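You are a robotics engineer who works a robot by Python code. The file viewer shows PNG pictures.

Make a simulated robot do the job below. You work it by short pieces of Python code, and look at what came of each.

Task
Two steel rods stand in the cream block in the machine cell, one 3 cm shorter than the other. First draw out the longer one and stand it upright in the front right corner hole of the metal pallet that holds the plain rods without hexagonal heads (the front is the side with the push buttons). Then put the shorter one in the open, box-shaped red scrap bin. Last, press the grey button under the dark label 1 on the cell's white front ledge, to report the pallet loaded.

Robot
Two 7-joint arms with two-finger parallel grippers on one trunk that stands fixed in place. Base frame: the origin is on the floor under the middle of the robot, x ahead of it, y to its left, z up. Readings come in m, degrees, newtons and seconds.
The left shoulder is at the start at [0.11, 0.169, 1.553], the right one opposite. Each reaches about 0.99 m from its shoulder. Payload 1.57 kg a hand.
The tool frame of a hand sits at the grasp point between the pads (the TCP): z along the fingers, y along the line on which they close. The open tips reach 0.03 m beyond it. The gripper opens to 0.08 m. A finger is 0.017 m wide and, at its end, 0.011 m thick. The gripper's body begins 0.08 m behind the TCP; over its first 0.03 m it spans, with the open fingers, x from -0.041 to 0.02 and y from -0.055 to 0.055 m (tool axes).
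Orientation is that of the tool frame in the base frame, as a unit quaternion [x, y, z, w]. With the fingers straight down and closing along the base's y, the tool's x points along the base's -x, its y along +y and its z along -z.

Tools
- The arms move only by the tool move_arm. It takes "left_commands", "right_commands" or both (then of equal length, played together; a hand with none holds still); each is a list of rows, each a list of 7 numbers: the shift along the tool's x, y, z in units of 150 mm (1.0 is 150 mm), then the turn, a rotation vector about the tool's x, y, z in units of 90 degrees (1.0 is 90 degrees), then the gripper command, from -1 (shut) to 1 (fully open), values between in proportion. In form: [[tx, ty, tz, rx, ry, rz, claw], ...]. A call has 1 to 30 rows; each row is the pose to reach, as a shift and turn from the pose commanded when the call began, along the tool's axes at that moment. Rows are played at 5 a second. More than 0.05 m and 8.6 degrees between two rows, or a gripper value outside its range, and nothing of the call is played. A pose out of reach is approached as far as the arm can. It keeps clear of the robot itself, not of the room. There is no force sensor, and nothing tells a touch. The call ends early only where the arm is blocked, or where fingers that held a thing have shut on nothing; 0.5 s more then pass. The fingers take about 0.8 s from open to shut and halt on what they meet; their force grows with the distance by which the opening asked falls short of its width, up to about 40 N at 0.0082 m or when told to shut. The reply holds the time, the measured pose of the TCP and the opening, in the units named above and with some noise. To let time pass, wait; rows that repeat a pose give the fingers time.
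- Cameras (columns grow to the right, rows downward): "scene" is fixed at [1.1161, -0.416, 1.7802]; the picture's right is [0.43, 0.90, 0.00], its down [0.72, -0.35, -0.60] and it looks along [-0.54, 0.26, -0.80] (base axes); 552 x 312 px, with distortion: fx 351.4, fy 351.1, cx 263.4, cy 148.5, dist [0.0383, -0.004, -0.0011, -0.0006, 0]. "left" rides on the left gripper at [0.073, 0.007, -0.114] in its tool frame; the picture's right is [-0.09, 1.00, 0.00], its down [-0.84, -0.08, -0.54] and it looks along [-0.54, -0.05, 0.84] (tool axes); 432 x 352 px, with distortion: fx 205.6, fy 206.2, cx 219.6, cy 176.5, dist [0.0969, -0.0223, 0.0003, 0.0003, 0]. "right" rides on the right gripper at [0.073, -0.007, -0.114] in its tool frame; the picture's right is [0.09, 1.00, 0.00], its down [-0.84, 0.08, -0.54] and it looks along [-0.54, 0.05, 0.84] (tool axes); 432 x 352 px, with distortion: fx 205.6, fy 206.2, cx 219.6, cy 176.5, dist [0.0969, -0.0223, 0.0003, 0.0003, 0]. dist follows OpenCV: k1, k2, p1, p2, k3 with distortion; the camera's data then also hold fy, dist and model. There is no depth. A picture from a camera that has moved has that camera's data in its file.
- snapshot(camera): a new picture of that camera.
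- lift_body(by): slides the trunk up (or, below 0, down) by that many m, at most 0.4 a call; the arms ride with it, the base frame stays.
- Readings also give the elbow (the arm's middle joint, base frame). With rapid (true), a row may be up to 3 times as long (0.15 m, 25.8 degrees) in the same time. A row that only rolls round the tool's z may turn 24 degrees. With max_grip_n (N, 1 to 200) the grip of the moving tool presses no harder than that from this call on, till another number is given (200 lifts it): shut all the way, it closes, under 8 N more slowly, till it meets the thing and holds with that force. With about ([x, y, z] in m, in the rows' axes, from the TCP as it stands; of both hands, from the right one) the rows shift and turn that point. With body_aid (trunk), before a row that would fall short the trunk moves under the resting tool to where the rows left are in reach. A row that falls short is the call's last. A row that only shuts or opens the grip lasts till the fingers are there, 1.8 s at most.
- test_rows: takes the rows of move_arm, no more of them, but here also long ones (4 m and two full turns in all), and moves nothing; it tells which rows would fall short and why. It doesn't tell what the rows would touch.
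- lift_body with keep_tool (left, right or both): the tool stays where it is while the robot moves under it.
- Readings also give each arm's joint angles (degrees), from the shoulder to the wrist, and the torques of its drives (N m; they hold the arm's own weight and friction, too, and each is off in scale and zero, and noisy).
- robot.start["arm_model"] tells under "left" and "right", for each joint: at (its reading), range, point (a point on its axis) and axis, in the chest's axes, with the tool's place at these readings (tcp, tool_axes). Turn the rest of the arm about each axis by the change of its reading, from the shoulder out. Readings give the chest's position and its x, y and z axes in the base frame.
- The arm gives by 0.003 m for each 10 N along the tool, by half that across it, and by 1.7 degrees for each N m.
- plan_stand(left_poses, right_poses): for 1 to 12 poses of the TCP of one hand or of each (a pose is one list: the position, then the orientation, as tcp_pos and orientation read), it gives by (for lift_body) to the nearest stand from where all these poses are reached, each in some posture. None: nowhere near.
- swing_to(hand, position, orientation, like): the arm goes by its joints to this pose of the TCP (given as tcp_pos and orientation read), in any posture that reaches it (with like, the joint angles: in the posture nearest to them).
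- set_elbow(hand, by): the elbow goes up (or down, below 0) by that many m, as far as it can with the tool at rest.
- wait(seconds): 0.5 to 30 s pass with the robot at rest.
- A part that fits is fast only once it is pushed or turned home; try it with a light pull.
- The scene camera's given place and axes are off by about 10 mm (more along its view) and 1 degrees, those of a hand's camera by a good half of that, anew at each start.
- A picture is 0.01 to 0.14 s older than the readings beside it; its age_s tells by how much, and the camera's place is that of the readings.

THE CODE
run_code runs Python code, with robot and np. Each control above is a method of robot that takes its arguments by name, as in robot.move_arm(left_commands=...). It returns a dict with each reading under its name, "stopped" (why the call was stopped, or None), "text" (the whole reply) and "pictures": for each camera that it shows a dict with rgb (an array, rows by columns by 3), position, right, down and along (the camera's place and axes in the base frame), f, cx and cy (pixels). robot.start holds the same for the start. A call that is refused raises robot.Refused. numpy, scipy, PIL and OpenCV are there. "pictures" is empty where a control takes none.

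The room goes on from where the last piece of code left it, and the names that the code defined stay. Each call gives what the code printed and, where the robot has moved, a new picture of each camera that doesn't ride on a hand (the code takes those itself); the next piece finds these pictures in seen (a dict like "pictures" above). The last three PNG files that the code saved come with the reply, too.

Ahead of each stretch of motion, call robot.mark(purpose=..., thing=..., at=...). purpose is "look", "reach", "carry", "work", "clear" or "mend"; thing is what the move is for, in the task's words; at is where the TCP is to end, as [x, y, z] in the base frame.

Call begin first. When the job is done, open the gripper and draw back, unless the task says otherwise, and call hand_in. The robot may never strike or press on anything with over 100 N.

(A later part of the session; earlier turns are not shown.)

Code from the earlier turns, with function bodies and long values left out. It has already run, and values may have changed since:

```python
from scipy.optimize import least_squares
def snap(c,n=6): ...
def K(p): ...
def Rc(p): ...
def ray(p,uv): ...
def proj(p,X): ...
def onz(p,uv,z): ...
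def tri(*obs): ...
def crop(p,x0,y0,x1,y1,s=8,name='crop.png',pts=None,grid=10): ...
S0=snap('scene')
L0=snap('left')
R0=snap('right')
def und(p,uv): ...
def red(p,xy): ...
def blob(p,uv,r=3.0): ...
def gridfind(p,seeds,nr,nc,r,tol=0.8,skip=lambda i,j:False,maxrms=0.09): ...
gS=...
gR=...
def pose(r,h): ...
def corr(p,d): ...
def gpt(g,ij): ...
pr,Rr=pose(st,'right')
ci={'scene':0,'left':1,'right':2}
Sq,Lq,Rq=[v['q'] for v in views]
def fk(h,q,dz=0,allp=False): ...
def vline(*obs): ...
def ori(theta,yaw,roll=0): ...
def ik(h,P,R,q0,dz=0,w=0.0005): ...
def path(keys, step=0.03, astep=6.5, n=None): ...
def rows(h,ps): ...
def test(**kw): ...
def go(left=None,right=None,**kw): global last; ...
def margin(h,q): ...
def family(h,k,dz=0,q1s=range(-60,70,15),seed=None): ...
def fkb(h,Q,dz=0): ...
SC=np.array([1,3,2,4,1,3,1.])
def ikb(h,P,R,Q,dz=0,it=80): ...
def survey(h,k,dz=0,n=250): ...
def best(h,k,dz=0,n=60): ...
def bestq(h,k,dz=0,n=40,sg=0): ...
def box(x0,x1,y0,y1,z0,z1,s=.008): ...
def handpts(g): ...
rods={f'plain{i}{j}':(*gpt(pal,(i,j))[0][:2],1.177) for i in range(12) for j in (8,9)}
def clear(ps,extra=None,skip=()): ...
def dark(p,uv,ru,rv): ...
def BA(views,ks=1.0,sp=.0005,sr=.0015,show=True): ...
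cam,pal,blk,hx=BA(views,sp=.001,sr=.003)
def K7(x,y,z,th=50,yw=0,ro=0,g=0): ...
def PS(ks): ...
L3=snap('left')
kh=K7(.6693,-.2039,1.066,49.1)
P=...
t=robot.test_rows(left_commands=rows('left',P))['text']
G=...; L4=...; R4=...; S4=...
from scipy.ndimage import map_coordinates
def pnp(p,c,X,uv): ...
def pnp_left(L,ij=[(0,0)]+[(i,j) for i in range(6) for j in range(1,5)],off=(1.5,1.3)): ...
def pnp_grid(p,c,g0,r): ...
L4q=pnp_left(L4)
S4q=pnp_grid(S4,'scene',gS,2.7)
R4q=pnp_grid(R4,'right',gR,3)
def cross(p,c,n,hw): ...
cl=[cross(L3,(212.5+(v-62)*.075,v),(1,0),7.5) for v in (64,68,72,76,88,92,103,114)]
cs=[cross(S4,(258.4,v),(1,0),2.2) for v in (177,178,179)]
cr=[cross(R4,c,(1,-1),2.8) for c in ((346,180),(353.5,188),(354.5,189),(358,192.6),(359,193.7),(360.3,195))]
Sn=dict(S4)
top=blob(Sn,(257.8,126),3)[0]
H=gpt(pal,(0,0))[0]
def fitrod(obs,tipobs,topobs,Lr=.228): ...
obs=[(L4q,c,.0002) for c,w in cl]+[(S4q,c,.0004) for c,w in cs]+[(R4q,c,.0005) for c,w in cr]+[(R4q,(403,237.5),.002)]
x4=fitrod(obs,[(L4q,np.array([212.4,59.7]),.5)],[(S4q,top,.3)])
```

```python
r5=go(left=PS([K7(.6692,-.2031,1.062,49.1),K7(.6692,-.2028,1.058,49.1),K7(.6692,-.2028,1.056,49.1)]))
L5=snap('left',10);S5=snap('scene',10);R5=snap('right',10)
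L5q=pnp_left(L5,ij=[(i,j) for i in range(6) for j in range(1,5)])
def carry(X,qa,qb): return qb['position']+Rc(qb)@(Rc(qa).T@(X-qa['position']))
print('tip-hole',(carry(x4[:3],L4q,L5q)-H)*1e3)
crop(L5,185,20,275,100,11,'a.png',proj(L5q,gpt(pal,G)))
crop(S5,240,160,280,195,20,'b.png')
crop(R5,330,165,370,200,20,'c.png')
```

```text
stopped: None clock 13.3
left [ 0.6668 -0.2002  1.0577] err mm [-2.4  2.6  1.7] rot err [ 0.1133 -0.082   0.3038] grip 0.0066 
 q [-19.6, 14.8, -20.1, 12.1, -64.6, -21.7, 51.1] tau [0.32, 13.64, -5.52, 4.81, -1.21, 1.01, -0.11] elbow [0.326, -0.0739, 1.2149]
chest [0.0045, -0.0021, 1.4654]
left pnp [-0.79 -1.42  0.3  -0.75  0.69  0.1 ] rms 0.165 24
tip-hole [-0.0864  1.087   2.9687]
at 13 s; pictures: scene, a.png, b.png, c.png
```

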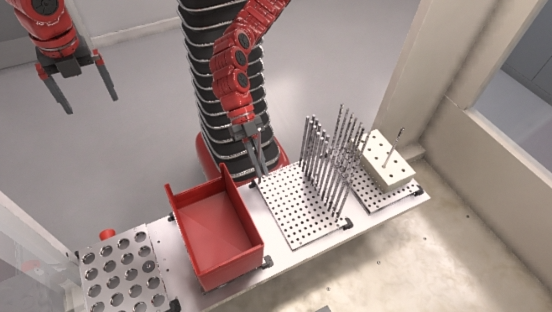

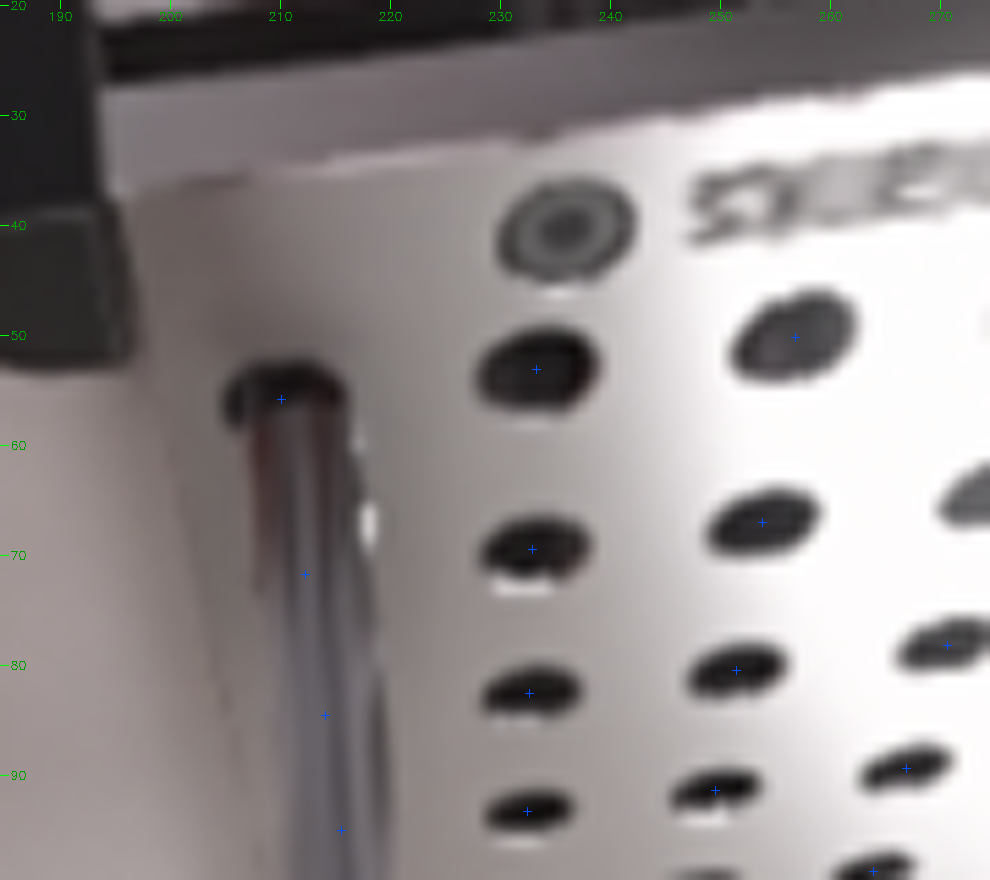

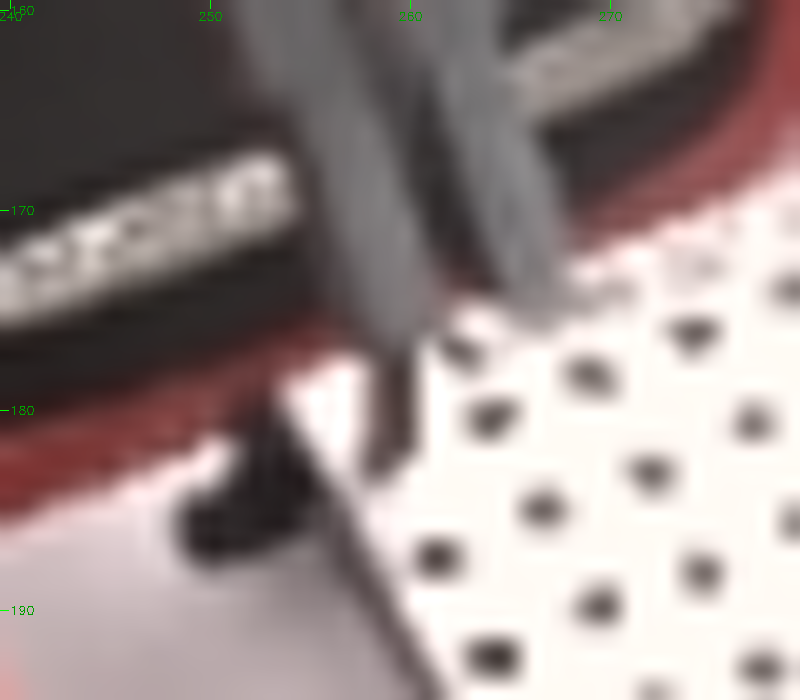

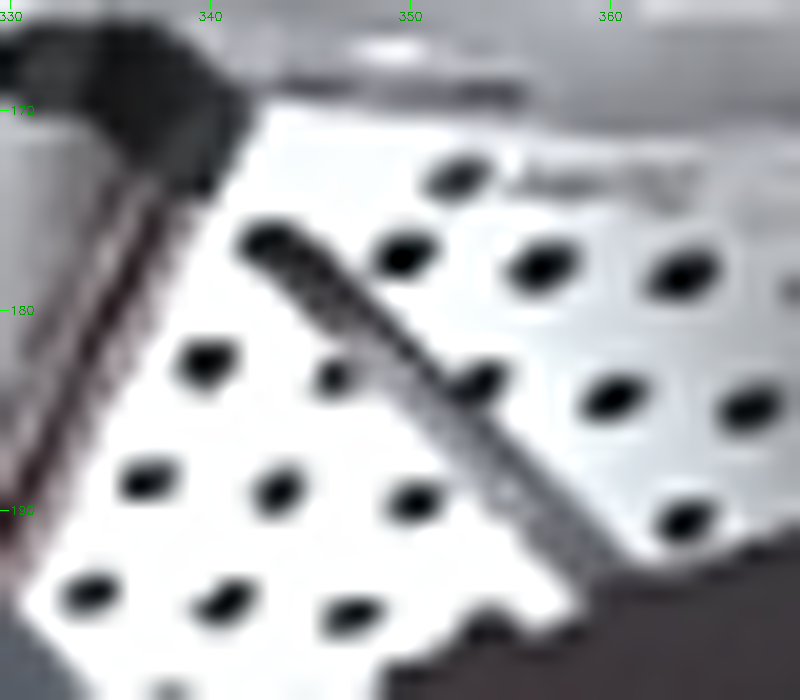

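```python
r6=go(left=PS([K7(.6692,-.2038,1.055,49.1)]))
L6=snap('left',10)
IJ=[(i,j) for i in range(6) for j in range(1,5)]
L6q=pnp_left(L6,ij=IJ)
print('tip-hole',(carry(x4[:3],L4q,L6q)-H)*1e3)
crop(L6,185,20,275,100,11,'a.png',proj(L6q,gpt(pal,G)))
```

```text
stopped: None clock 13.8
left [ 0.6665 -0.2023  1.0566] err mm [-2.7  1.5  1.6] rot err [ 0.1132 -0.0343  0.3035] grip 0.0066 
 q [-19.8, 14.9, -20.0, 11.9, -64.6, -21.7, 51.6] tau [0.29, 14.06, -5.63, 4.36, -1.3, 1.09, -0.15] elbow [0.3296, -0.076, 1.2122]
chest [0.0046, -0.0022, 1.4654]
left pnp [-1.12 -1.77  1.18 -2.54  1.2   0.3 ] rms 0.162 24
tip-hole [-0.2347 -0.5615  1.8078]
at 14 s; pictures: scene, a.png
```

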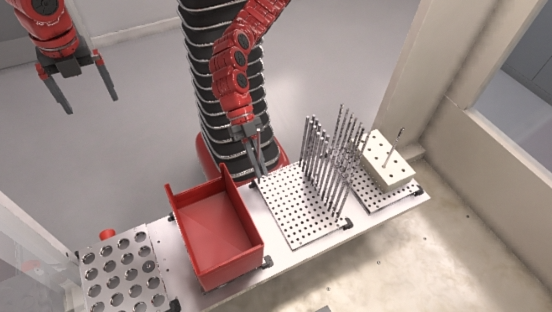

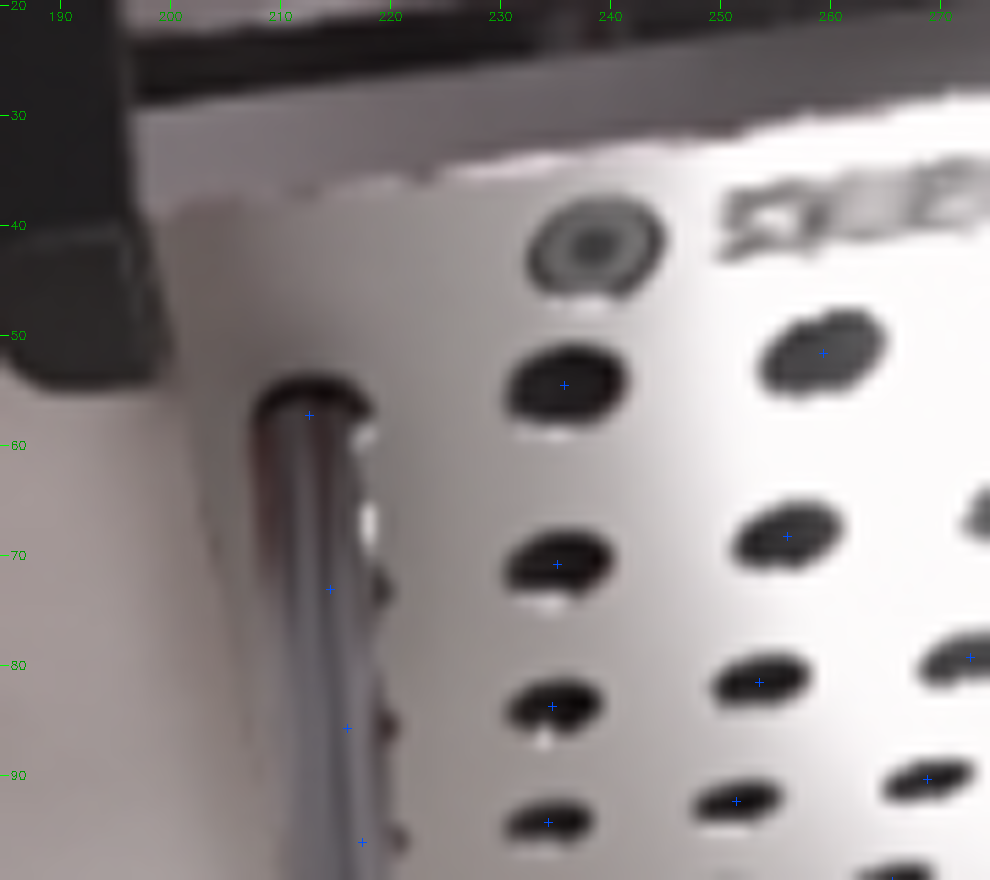

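```python
r7=go(left=PS([K7(.6694,-.2037,z,49.1) for z in (1.053,1.051,1.048)]))
L7=snap('left',10);S7=snap('scene',6)
L7q=pnp_left(L7,ij=IJ)
print('tip-hole',(carry(x4[:3],L4q,L7q)-H)*1e3)
crop(L7,185,20,275,100,11,'a.png',proj(L7q,gpt(pal,G)))
crop(S7,235,110,295,200,10,'b.png',proj(S4q,carry(x4[:3]+[0,0,x4[5]],L4q,L7q)))
```

```text
stopped: None clock 15.0
left [ 0.6673 -0.2023  1.0482] err mm [-2.1  1.4  0.2] rot err [ 0.1133 -0.082   0.3038] grip 0.0066 
 q [-20.0, 14.9, -19.6, 11.6, -64.4, -21.4, 52.7] tau [0.88, 13.48, -6.09, 4.01, -1.16, 1.06, -0.22] elbow [0.3286, -0.0747, 1.2131]
chest [0.0045, -0.0022, 1.4654]
left pnp [-0.06 -0.88 -0.26 -2.43  0.66 -1.31] rms 0.7 24
tip-hole [ 0.1845 -0.3053 -4.7184]
at 15 s; pictures: scene, a.png, b.png
```

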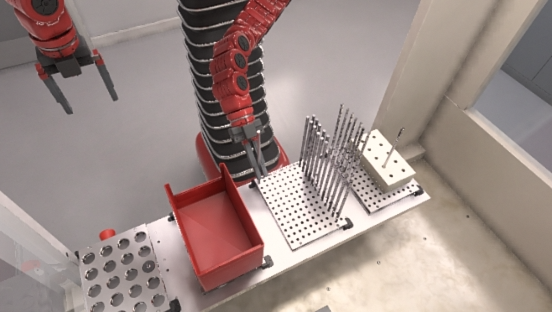

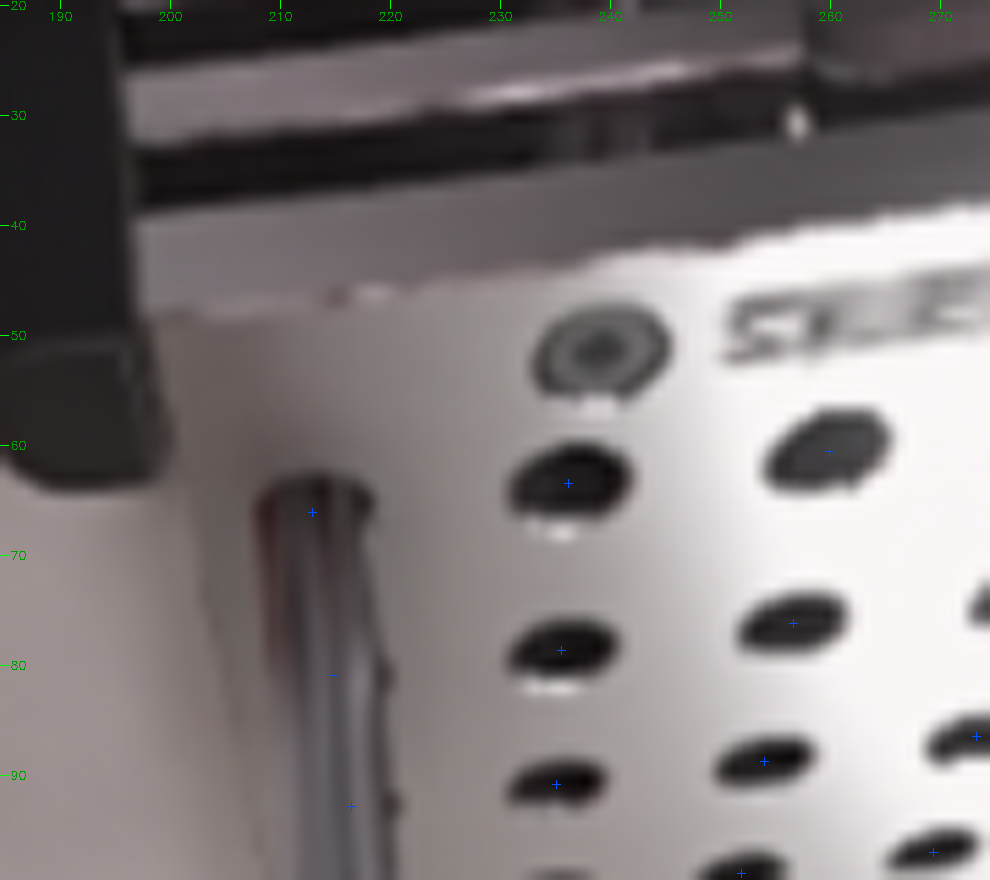

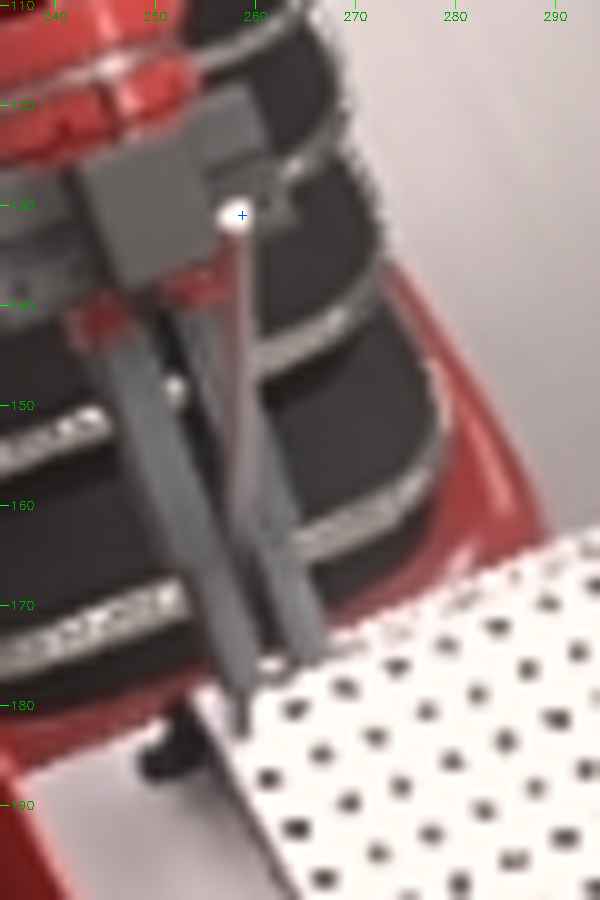

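```python
r8=go(left=PS([K7(.6694,-.2037,z,49.1) for z in (1.045,1.041,1.037,1.034,1.032,1.031)]))
def force(h,ra,rb,dz=0):
    # force on the tool from the change of drive torques (rough)
    p,Rt,pts,axs=fkb(h,np.array([rb[h+'_joint angles']]),dz);J=np.cross(axs[0],p[0]-pts[0])
    dt=np.array(rb[h+'_joint torques'])-np.array(ra[h+'_joint torques'])
    return dt,(J*SC[:,None])[:,2].round(2),J[:,2].round(2)
print(force('left',r7,r8))
L8=snap('left',10);S8=snap('scene',6)
IJ=[(i,j) for i in range(4) for j in range(1,6)]
L8q=pnp_left(L8,ij=IJ,off=(1,1))
print('tip-hole',(carry(x4[:3],L4q,L8q)-H)*1e3)
crop(L8,175,20,285,120,10,'a.png',proj(L8q,gpt(pal,G)))
crop(S8,235,110,295,200,10,'b.png',proj(S4q,carry(x4[:3]+[0,0,x4[5]],L4q,L8q)))
```

```text
stopped: None clock 16.5
left [ 0.6682 -0.2015  1.0365] err mm [-1.2  2.2  5.5] rot err [ 0.0566 -0.2903  0.1518] grip 0.0066 
 q [-20.8, 15.2, -18.4, 10.8, -64.0, -20.7, 55.6] tau [0.87, 1.76, -3.83, -3.48, 0.26, -0.88, -0.15] elbow [0.331, -0.0713, 1.2057]
chest [0.0028, -0.0009, 1.4663]
(array([ -0.01, -11.72,   2.26,  -7.49,   1.42,  -1.94,   0.07]), array([ 0.  ,  1.65, -0.15,  1.04, -0.18,  0.28, -0.  ]), array([ 0.  ,  0.55, -0.08,  0.26, -0.18,  0.09, -0.  ]))
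left pnp [ 1.43 -3.48  1.09 -7.81 -4.3  -4.56] rms 0.696 20
tip-hole [  2.2466   0.2816 -18.9509]
at 17 s; pictures: scene, a.png, b.png
```

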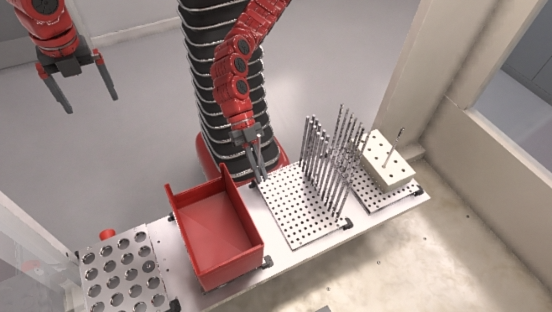

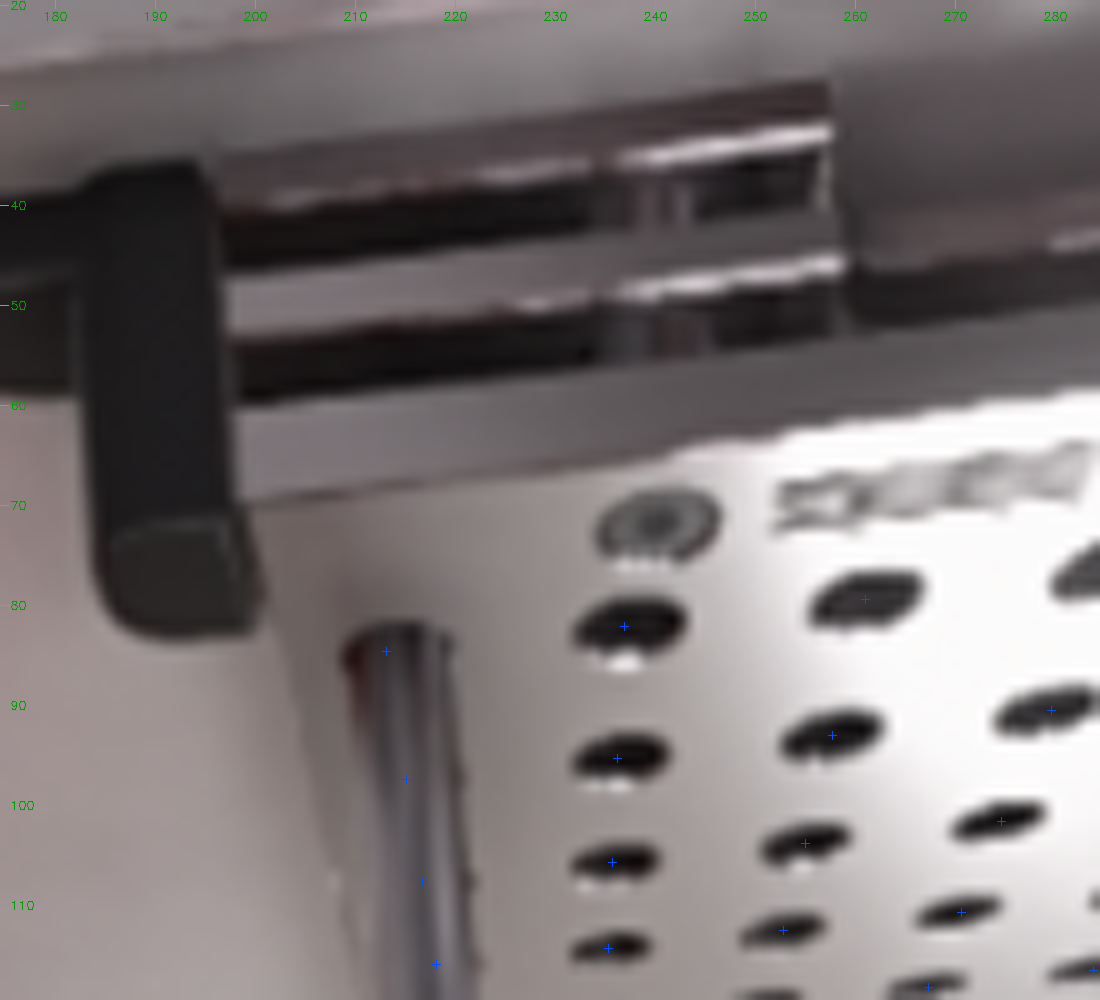

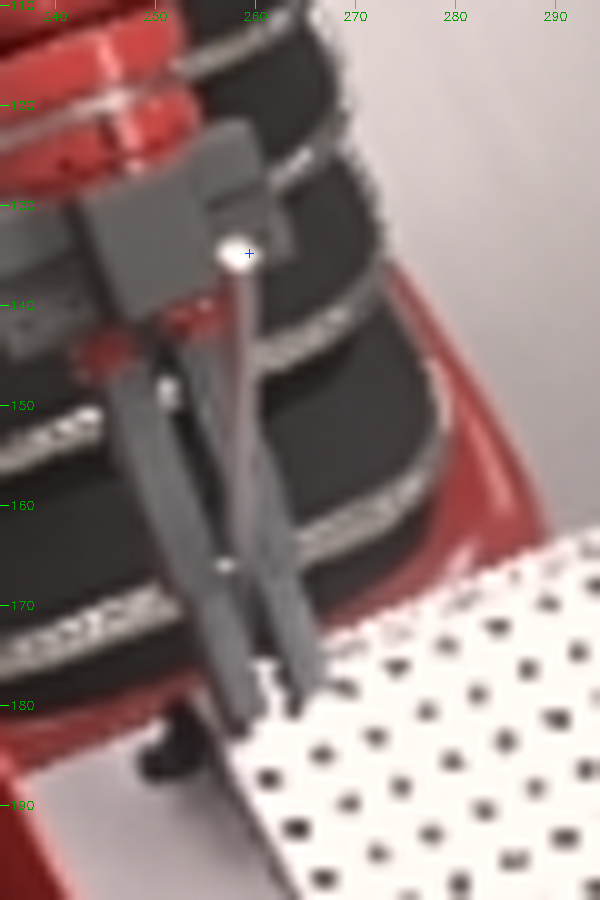

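```python
f0=onz(L8q,(205,69),pal[2]+.001);print('front edge',f0)
def onx(p,uv,x):
    o,d=ray(p,uv); return o+d*(x-o[0])/d[0]
print([round((onx(L8q,(205,v),f0[0])[2]-pal[2])*1e3,1) for v in (59.5,52.8,46.3,39.8,34)])
print('rod top z',[onx(S4q,(258.2,134.7),H[0])])
rel=PS([K7(.6694,-.2037,1.034,49.1,g=.035)])
kpark=K7(.50,.42,.98,45,10,0,.08)
kB=K7(.792,.11,1.10,75,0,0,.03)
kBpre=K7(.775,.11,1.235,72,2,0,.04)
k0r=[*pr,0,0,0,.08]
for n in (30,):
    PL=path([K7(.6694,-.2037,1.034,49.1,g=.035),K7(.60,-.195,1.06,49,0,0,.055),K7(.565,-.05,1.02,47,0,0,.08),K7(.55,.2,.98,45,5,0,.08),kpark],n=n)
    PR=path([k0r,K7(.66,-.38,1.30,25,0,0,.07),K7(.76,-.15,1.31,52,2,0,.06),K7(.775,.06,1.29,68,3,0,.045),kBpre],n=n)
    test(left=PL);test(right=PR);test(left=PL,right=PR)
tailR=PS([kB,K7(.792,.11,1.16,75),K7(.792,.11,1.33,75),K7(.79,-.08,1.33,65,-3),K7(.78,-.3,1.29,40,-12),K7(.764,-.363,1.2,20,-16),K7(.764,-.363,1.165,18,-16)])
test(left=PL[2::3]+[PL[-1]]*len(tailR),right=PR[2::3]+tailR)
```

```text
front edge [ 0.6493 -0.2062  0.9706]
[np.float64(-4.7), np.float64(-8.7), np.float64(-12.6), np.float64(-16.4), np.float64(-19.9)]
rod top z [array([ 0.6677, -0.2039,  1.1787])]
every row is in reach
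right hand would fall short: row 4, 5, 6, 7, 8, 9, 10, 11, 12, 13, 14, 15, 16, 17, 18, 19, 20, 21, 22, 23, 24, 25, 26, 27, 28, 29, 30 (row 4: joint 2, 3, 6 at its end (1 is at the shoulder); short by 0.023 m and 3.0 degrees; the last pose is in reach with the trunk moved by -0.2 m; with body_aid the robot looks for a place from which the rows are in reach)
right hand would fall short: row 4, 5, 6, 7, 8, 9, 10, 11, 12, 13, 14, 15, 16, 17, 18, 19, 20, 21, 22, 23, 24, 25, 26, 27, 28, 29, 30 (row 4: joint 2, 3, 6 at its end (1 is at the shoulder); short by 0.023 m and 3.0 degrees; the last pose is in reach with the trunk moved by -0.2 m; with body_aid the robot looks for a place from which the rows are in reach)
right hand would fall short: row 2, 3, 4, 5, 6, 7, 8, 9, 10, 11, 12, 13, 14, 15 (row 2: joint 2, 3, 6 at its end (1 is at the shoulder); short by 0.08 m and 10.0 degrees; another posture of the arm reaches the last pose; with body_aid the robot looks for a place from which the rows are in reach)
at 17 s; pictures: scene
```

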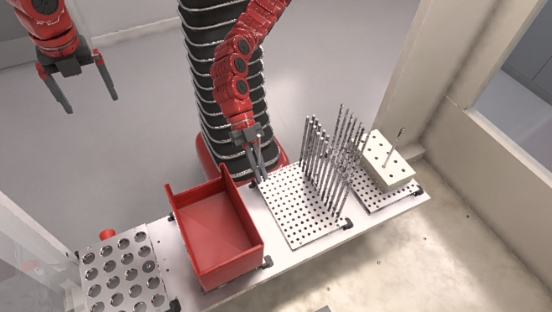

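```python
def tt(**kw): return robot.test_rows(**{h+'_commands':rows(h,ps) for h,ps in kw.items()})['text']
PLs=PL[2::3]
for v in ([K7(.60,-.47,1.285,8),K7(.72,-.37,1.285,25),K7(.82,-.15,1.30,50),K7(.80,.06,1.28,68,3)],
          [K7(.62,-.47,1.28,8),K7(.75,-.37,1.27,25),K7(.84,-.15,1.28,50),K7(.81,.06,1.27,68,3)],
          [K7(.60,-.47,1.27,8),K7(.72,-.37,1.26,28),K7(.79,-.15,1.28,55),K7(.79,.06,1.28,70,3)]):
    PR=path([k0r]+v+[kBpre],n=30)
    print(tt(left=PL,right=PR));print('  ',tt(left=PLs+[PL[-1]]*len(tailR),right=PR[2::3]+tailR))
for k in (kBpre,kB,K7(.792,.11,1.33,75),K7(.764,-.363,1.165,18,-16)): survey('right',k,n=150)
```

```text
every row is in reach
   every row is in reach
every row is in reach
   every row is in reach
every row is in reach
   every row is in reach
[0.775, 0.11, 1.235, 72, 2, 0, 0.04] 0
     ('dn', 'w+', 1) 22 [  -9.   19.  -12.    7.  106.   10. -114.] 47
     ('dn', 'w-', -1) 6 [ -4.  21. -28.   4. -90. -19.  76.] 15
     ('dn', 'w-', 0) 30 [-28.  17. -12.  20. -52. -23.  23.] 48
     ('up', 'w+', 0) 28 [ -3.  23. -15.   1.  89.  10. -91.] 42
     ('up', 'w+', 1) 1 [ -3.  22. -15.   3.  93.  10. -97.] 42
     ('up', 'w-', -1) 12 [ -5.  25. -27.  -4. -96. -19. 108.] 18
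     ('up', 'w-', 0) 1 [-76.  24.  23.  -1. -73.  -8.  94.] 25
     ('up', 'w-', 1) 2 [ -81.   16.   36.   -3.  164.   -2. -123.] 0
[0.792, 0.11, 1.1, 75, 0, 0, 0.03] 0
[0.792, 0.11, 1.33, 75, 0, 0, 0] 0
     ('dn', 'w+', 1) 24 [ -13.   22.  -10.    7.  118.   12. -123.] 44
     ('dn', 'w-', 0) 48 [-27.  21. -13.  20. -54. -25.  21.] 43
     ('up', 'w+', 0) 22 [ -9.  30. -11.  -5.  88.  10. -78.] 21
     ('up', 'w+', 1) 7 [  -6.   25.  -14.    3.  105.   12. -108.] 37
     ('up', 'w-', -1) 3 [ -73.   29.   22.   -6. -103.   -9.  113.] 23
     ('up', 'w-', 0) 3 [-75.  29.  25.   1. -53. -10.  58.] 23
[0.764, -0.363, 1.165, 18, -16, 0, 0] 0
     ('dn', 'w-', 0) 57 [  7.  27.   5.   9.   2. -32.   0.] 20
at 17 s; pictures: scene
```

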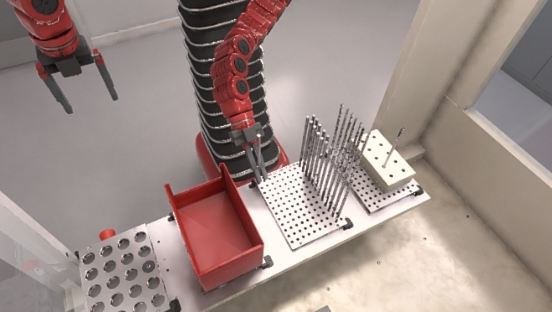

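```python
kback=K7(.605,-.2,1.06,49,0,0,.05)
robot.mark(purpose='clear',thing='the longer steel rod',at=kback[:3])
P=PS([K7(.6694,-.2037,1.0345,49.1,g=0),K7(.6694,-.2037,1.0345,49.1,g=.03)])+path([K7(.6694,-.2037,1.0345,49.1,g=.03),kback],n=5)
r9=go(left=P)
L9=snap('left');S9=snap('scene')
crop(L9,0,0,432,352,3,'a.png',grid=20)
crop(S9,220,100,360,230,7,'b.png',proj(S4q,[H,H+[0,0,.209]]))
rods['A']=(H[0],H[1],1.18)
kpark=K7(.51,.39,1.0,45,10,0,.08)
kBpre=K7(.772,.11,1.225,75,0,0,.04)
PL=path([kback,K7(.568,-.08,1.035,47,0,0,.075),K7(.55,.2,1.0,45,5,0,.08),kpark],n=26)
PR=path([k0r,K7(.60,-.47,1.275,8,g=.078),K7(.72,-.37,1.27,28,g=.07),K7(.79,-.15,1.29,55,g=.055),K7(.785,.06,1.29,72,0,g=.042),K7(.775,.108,1.26,75,0,g=.04),kBpre],n=26)
print(tt(left=PL,right=PR));clear(PR[4:]);print();clear(PL[::2])
```

```text
stopped: None clock 19.0
left [ 0.6037 -0.1984  1.0612] err mm [-1.3  1.6  1.2] rot err [-0.1042  0.2259 -0.0475] grip 0.0508 
 q [-26.3, 10.6, -22.8, 17.6, -71.1, -23.1, 42.0] tau [0.26, 11.21, -5.35, 3.2, -1.08, 0.87, -0.17] elbow [0.2541, -0.0859, 1.198]
chest [0.0049, -0.0018, 1.4681]
every row is in reach
[ 0.622 -0.457  1.274]  fing 214 A; body 265 A; cam 308 A;
[ 0.651 -0.438  1.272]  fing 194 A; body 246 A; cam 282 A;
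[ 0.678 -0.417  1.271]  fing 174 A; body 224 A; cam 256 A;
[ 0.702 -0.394  1.27 ]  fing 157 A; body 203 A; cam 230 A;
[ 0.721 -0.369  1.27 ]  fing 144 A; body 183 A; cam 203 A;
[ 0.735 -0.342  1.271]  fing 133 A; body 167 A; cam 176 A;
[ 0.749 -0.313  1.274]  fing 128 A; body 154 A; cam 150 A;
[ 0.763 -0.281  1.278]  fing 128 A; body 147 A; cam 127 A;
[ 0.774 -0.248  1.282]  fing 136 A; body 146 A; cam 110 A;
[ 0.782 -0.215  1.286]  fing 127 plain88; body 143 A; cam 102 A;
[ 0.788 -0.181  1.289]  fing 107 plain88; body 139 A; cam 95 A;
[ 0.79  -0.149  1.29 ]  fing 93 plain88; body 133 A; cam 91 A;
[ 0.79  -0.116  1.29 ]  fing 87 plain88; body 130 plain09; cam 84 plain08;
[ 0.79  -0.082  1.29 ]  fing 88 plain89; body 124 plain09; cam 76 plain08;
[ 0.789 -0.047  1.29 ]  fing 90 plain88; body 118 plain09; cam 69 plain08;
[ 0.788 -0.013  1.29 ]  fing 91 plain89; body 112 plain09; cam 64 hex0;
[0.787 0.02  1.29 ]  fing 101 hex6; body 107 hex0; cam 57 hex0;
[0.785 0.051 1.29 ]  fing 97 B; body 103 hex0; cam 53 hex0;
[0.782 0.084 1.283]  fing 87 B; body 78 post2; cam 48 hex0;
[0.775 0.108 1.261]  fing 67 B; body 53 post2; cam 51 hex0;
[0.773 0.11  1.238]  fing 46 B; body 51 post2; cam 50 hex0;
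[0.772 0.11  1.225]  fing 35 B; body 44 hex0; cam 50 hex0;

[ 0.602 -0.192  1.058]  fing 38 A; body 96 A; cam 171 A;
[ 0.586 -0.151  1.049]  fing 51 A; body 111 A; cam 187 A;
[ 0.572 -0.104  1.039]  fing 65 plain09; body 124 plain08; cam 200 plain08;
[ 0.565 -0.056  1.031]  fing 74 plain08; body 129 plain08; cam 206 plain08;
[ 0.562 -0.007  1.023]  fing 75 plain09; body 132 plain09; cam 210 hex0;
[0.559 0.042 1.015]  fing 81 hex0; body 134 hex0; cam 211 hex0;
[0.557 0.092 1.007]  fing 79 hex0; body 118 post; cam 198 post;
[0.555 0.142 1.002]  fing 48 post; body 98 post; cam 180 post;
[0.551 0.192 1.   ]  fing 43 post; body 96 post; cam 175 post;
[0.545 0.241 1.   ]  fing 46 post; body 98 post; cam 177 post;
[0.535 0.29  1.   ]  fing 51 post; body 102 post; cam 185 post;
[0.524 0.339 1.   ]  fing 89 post; body 124 post; cam 205 post;
[0.512 0.381 1.   ]  fing 129 post; body 155 post; cam 231 post;
at 19 s; pictures: scene, a.png, b.png
```

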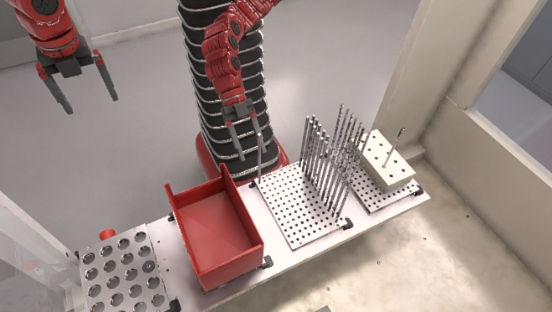

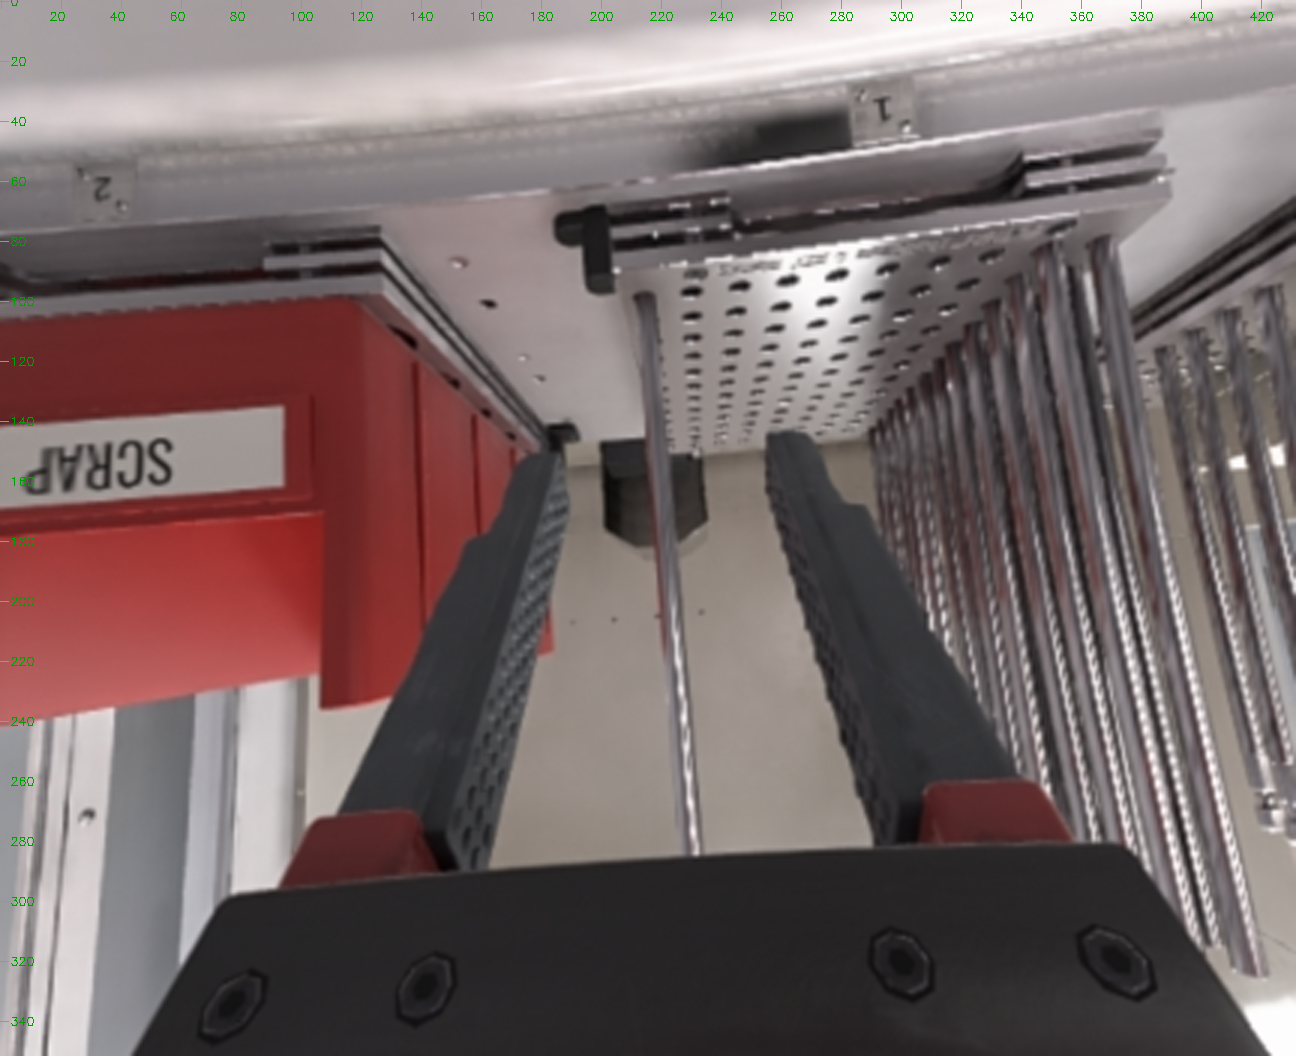

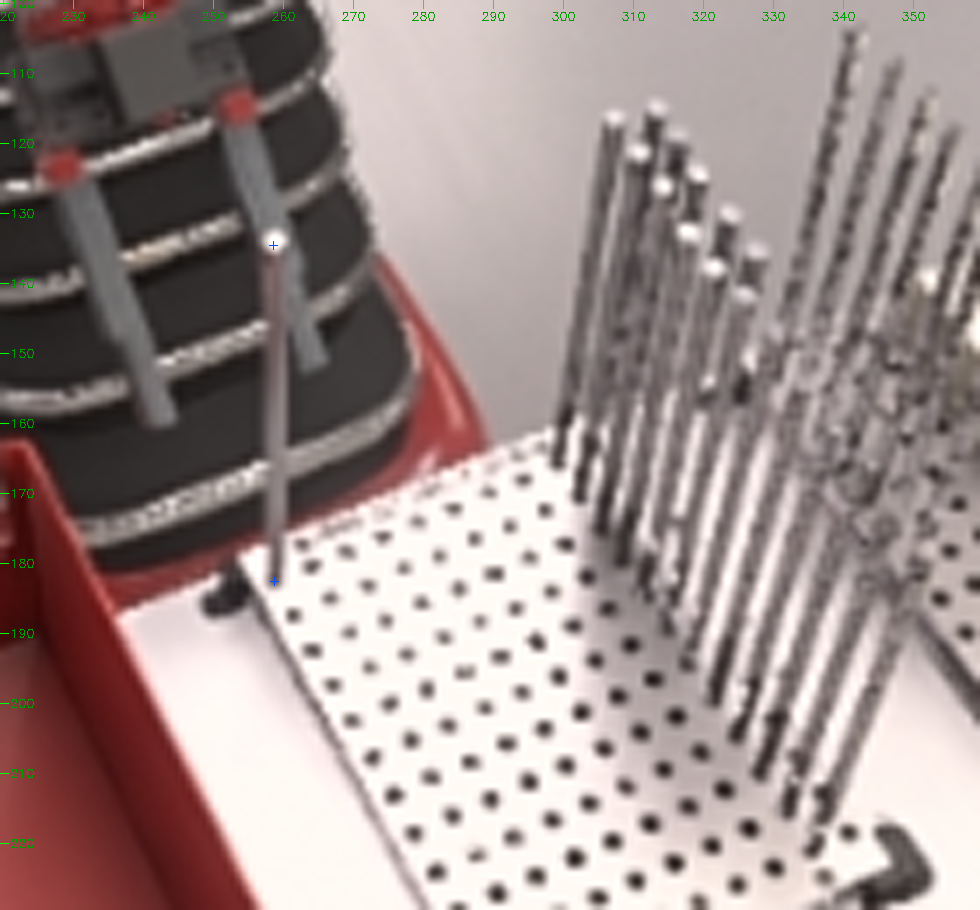

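```python
crop(L0,300,0,432,70,9,'a.png')
crop(R0,0,60,180,220,7,'b.png',grid=20)
crop(S0,360,0,552,180,6,'c.png',grid=20)
for z in (.7,.8,.9,1.0,1.1): print(z,onz(Lq,(391,0),z),onz(Lq,(387,18),z),onz(Lq,(431,0),z),'| right',onz(Rq,(110,129),z),onz(Rq,(108,113),z),onz(Rq,(94,113),z))
```

```text
0.7 [0.5904 0.4216 0.7   ] [0.6252 0.425  0.7   ] [0.6028 0.5167 0.7   ] | right [ 0.7106 -0.8605  0.7   ] [ 0.6572 -0.8563  0.7   ] [ 0.6624 -0.8993  0.7   ]
0.8 [0.5931 0.3599 0.8   ] [0.6229 0.3629 0.8   ] [0.6038 0.4413 0.8   ] | right [ 0.6702 -0.8109  0.8   ] [ 0.6246 -0.8074  0.8   ] [ 0.629  -0.8441  0.8   ]
0.9 [0.5959 0.2983 0.9   ] [0.6207 0.3007 0.9   ] [0.6047 0.366  0.9   ] | right [ 0.6298 -0.7614  0.9   ] [ 0.5919 -0.7584  0.9   ] [ 0.5956 -0.7889  0.9   ]
1.0 [0.5986 0.2366 1.    ] [0.6184 0.2385 1.    ] [0.6057 0.2907 1.    ] | right [ 0.5894 -0.7118  1.    ] [ 0.5592 -0.7095  1.    ] [ 0.5622 -0.7338  1.    ]
1.1 [0.6014 0.1749 1.1   ] [0.6162 0.1763 1.1   ] [0.6067 0.2154 1.1   ] | right [ 0.5489 -0.6623  1.1   ] [ 0.5266 -0.6605  1.1   ] [ 0.5287 -0.6786  1.1   ]
at 19 s; pictures: a.png, b.png, c.png
```

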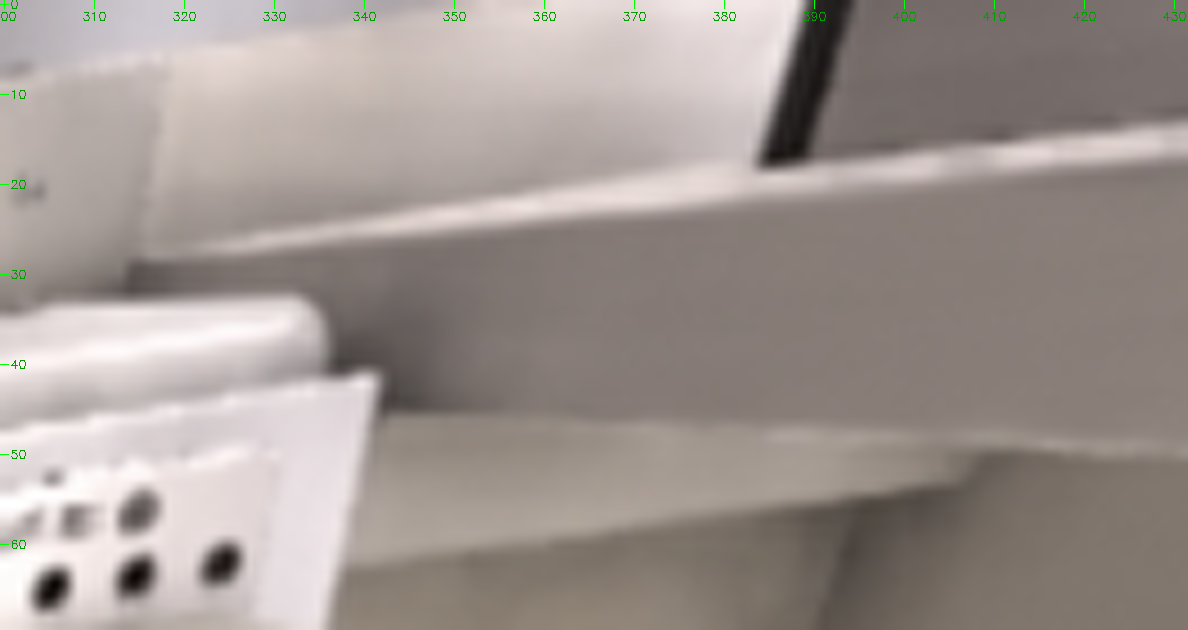

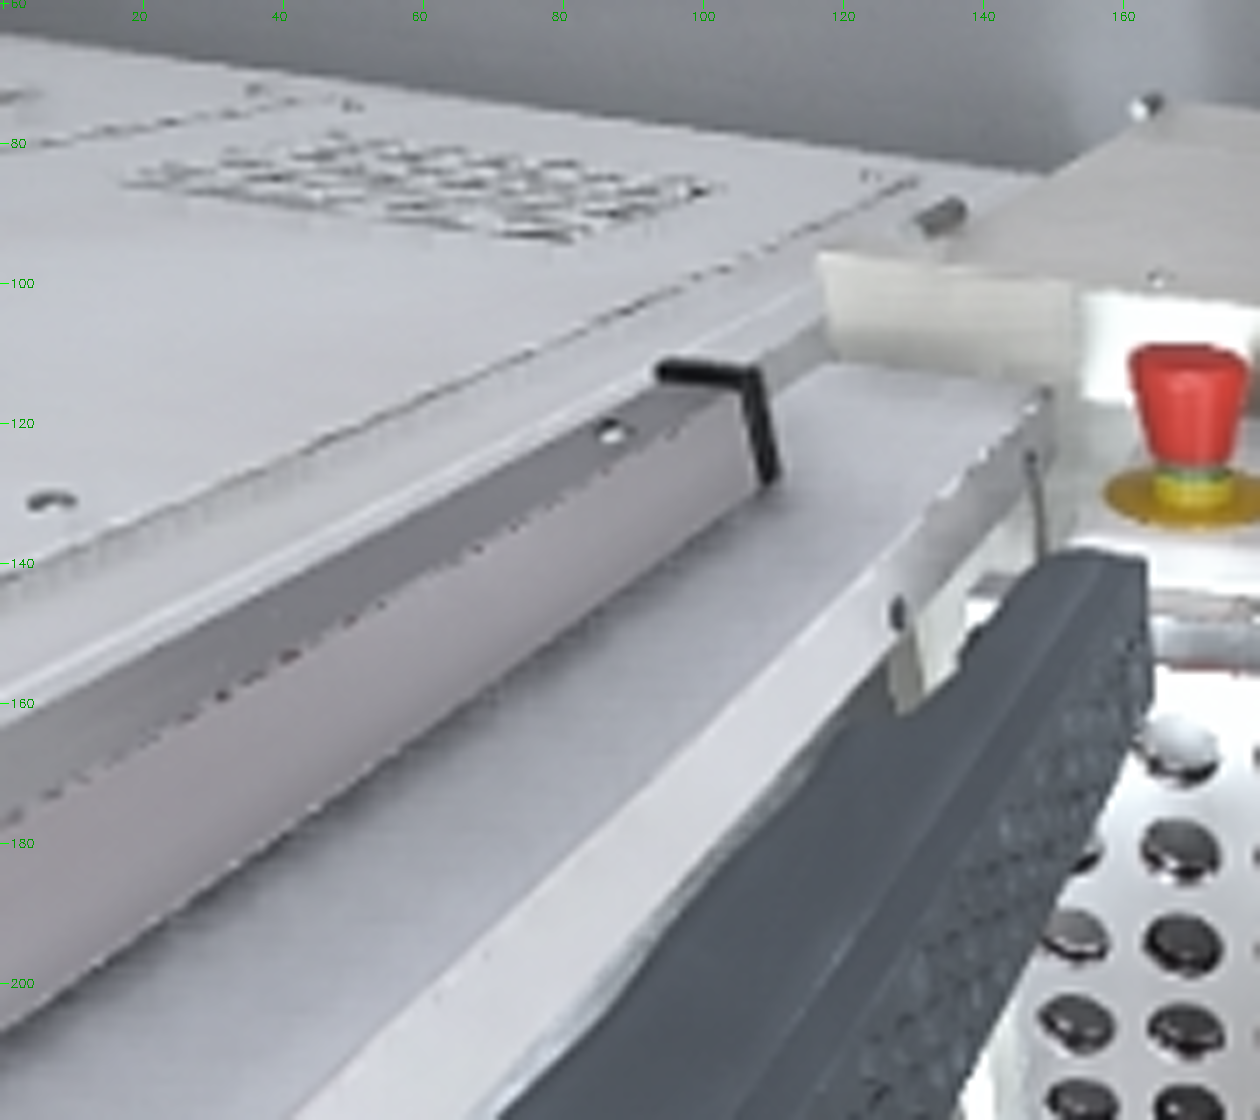

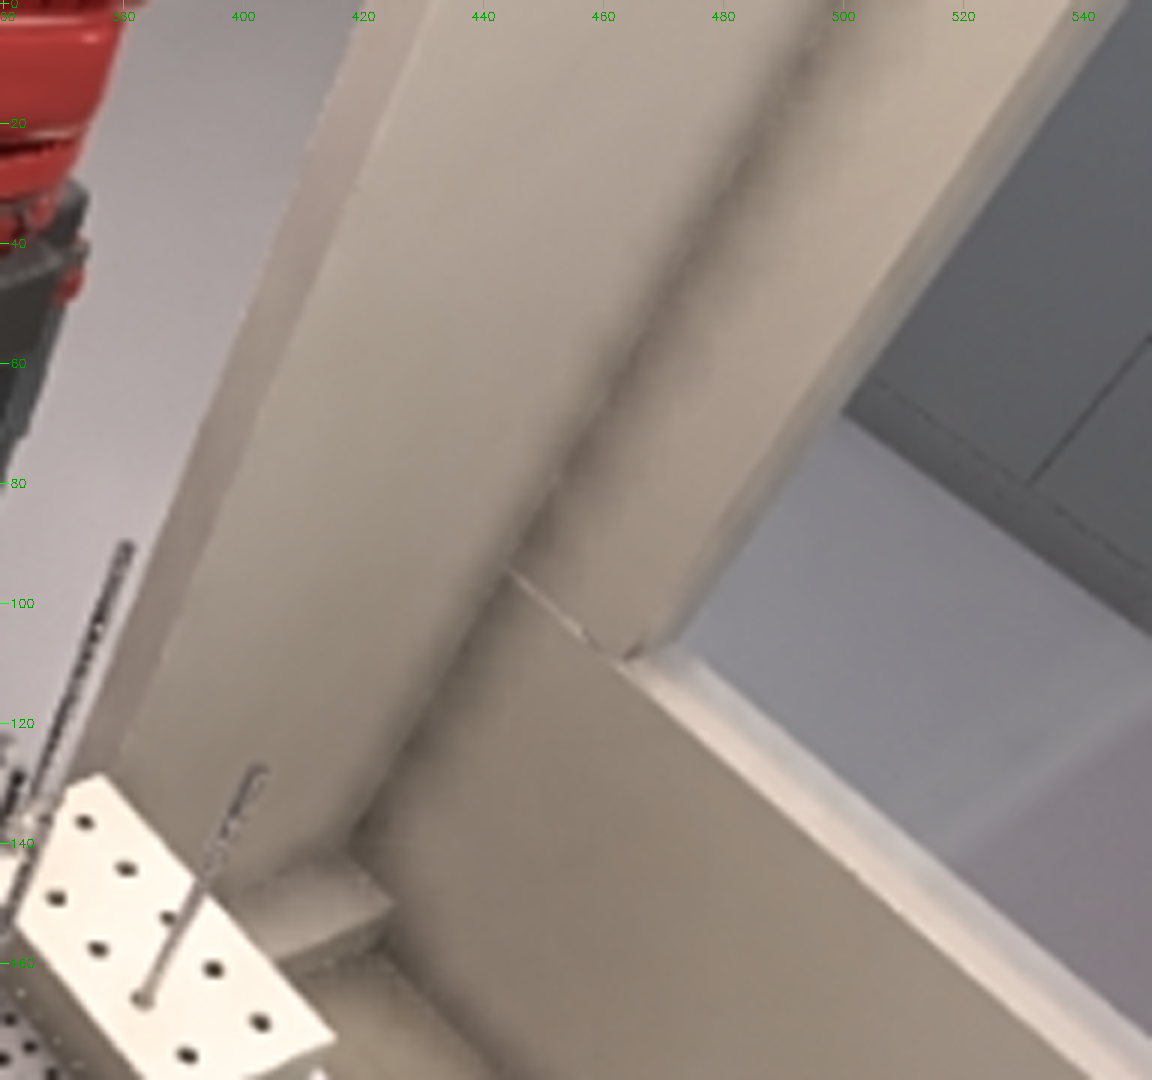

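```python
rods['bar']=(.578,.28,2);rods['bar2']=(.578,.32,2)
kpark=K7(.49,.38,.96,38,8,0,.08)
PL=path([kback,K7(.56,-.08,1.02,45,0,0,.075),K7(.505,.17,.965,40,3,0,.08),kpark],n=26)
print(tt(left=PL,right=PR));clear(PL[::2])
d=.125
tailR=PS([K7(.792,.11,1.10+d,75),K7(.792,.11,1.16+d,75),K7(.792,.11,1.33+d,75),K7(.79,-.08,1.33+d,65,-3),K7(.79,-.3,1.26+d,42,-12),K7(.775,-.363,1.15+d,26,-16),K7(.764,-.363,1.045+d,18,-16)])
print(tt(left=PL[1::2]+[PL[-1]]*len(tailR),right=PR[1::2]+tailR))
```

```text
every row is in reach
[ 0.602 -0.192  1.057]  fing 38 A; body 96 A; cam 171 A;
[ 0.586 -0.154  1.043]  fing 52 A; body 110 A; cam 187 A;
[ 0.569 -0.109  1.028]  fing 68 plain08; body 125 plain08; cam 202 plain08;
[ 0.555 -0.063  1.015]  fing 86 plain08; body 137 plain08; cam 216 plain09;
[ 0.542 -0.016  1.002]  fing 96 plain09; body 148 plain08; cam 228 plain09;
[0.53  0.032 0.989]  fing 113 hex0; body 158 hex0; cam 239 hex0;
[0.519 0.08  0.977]  fing 118 post; body 150 post; cam 234 post;
[0.51  0.128 0.969]  fing 94 post; body 129 bar; cam 210 bar;
[0.504 0.177 0.965]  fing 69 bar; body 104 bar; cam 191 bar;
[0.499 0.227 0.963]  fing 54 bar; body 98 bar; cam 182 bar;
[0.495 0.276 0.961]  fing 59 bar2; body 98 bar; cam 182 bar;
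[0.492 0.327 0.96 ]  fing 53 bar; body 95 bar; cam 181 bar;
[0.49  0.371 0.96 ]  fing 53 bar2; body 94 bar2; cam 181 bar2;
every row is in reach
at 19 s; pictures: scene
```

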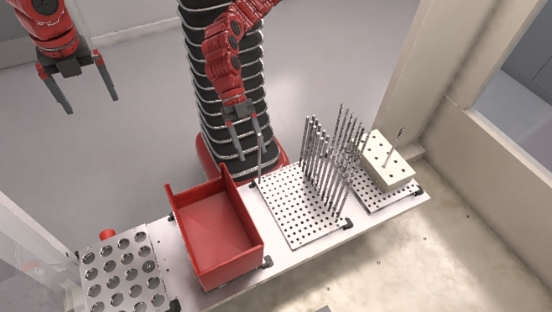

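```python
robot.mark(purpose='reach',thing='the shorter steel rod',at=[.792,.11,1.10])
r10=go(left=PL,right=PR)
R10=snap('right');S10=snap('scene');L10=snap('left')
crop(R10,0,0,432,352,3,'a.png',proj(corr(R10,cam[2]),[[.792,.11,1.178],[.792,.11,1.15]]),grid=20)
crop(S10,260,0,480,230,5,'b.png',grid=20)
crop(L10,0,0,432,352,2,'c.png',grid=40)
```

```text
stopped: None clock 25.5
left [0.4876 0.3801 0.9606] err mm [-2.4  0.1  0.6] rot err [-0.2038 -0.3015  0.0526] grip 0.0784 
 q [47.3, -2.3, -11.9, 31.7, 4.1, -30.7, -46.9] tau [0.37, 6.35, -2.05, 3.82, 0.85, 0.63, -0.15] elbow [0.2252, 0.2024, 1.1097]
right [0.771  0.1126 1.2299] err mm [-1.   2.6  4.9] rot err [ 0.2305 -0.0463 -0.1121] grip 0.039 
 q [-61.1, 13.7, 21.8, 17.0, -18.4, -19.5, 49.4] tau [0.41, 12.33, 4.56, 3.62, -0.96, 0.64, 0.08] elbow [0.3811, -0.0036, 1.2324]
chest [0.0037, 0.0026, 1.4663]
at 26 s; pictures: scene, a.png, b.png, c.png
```

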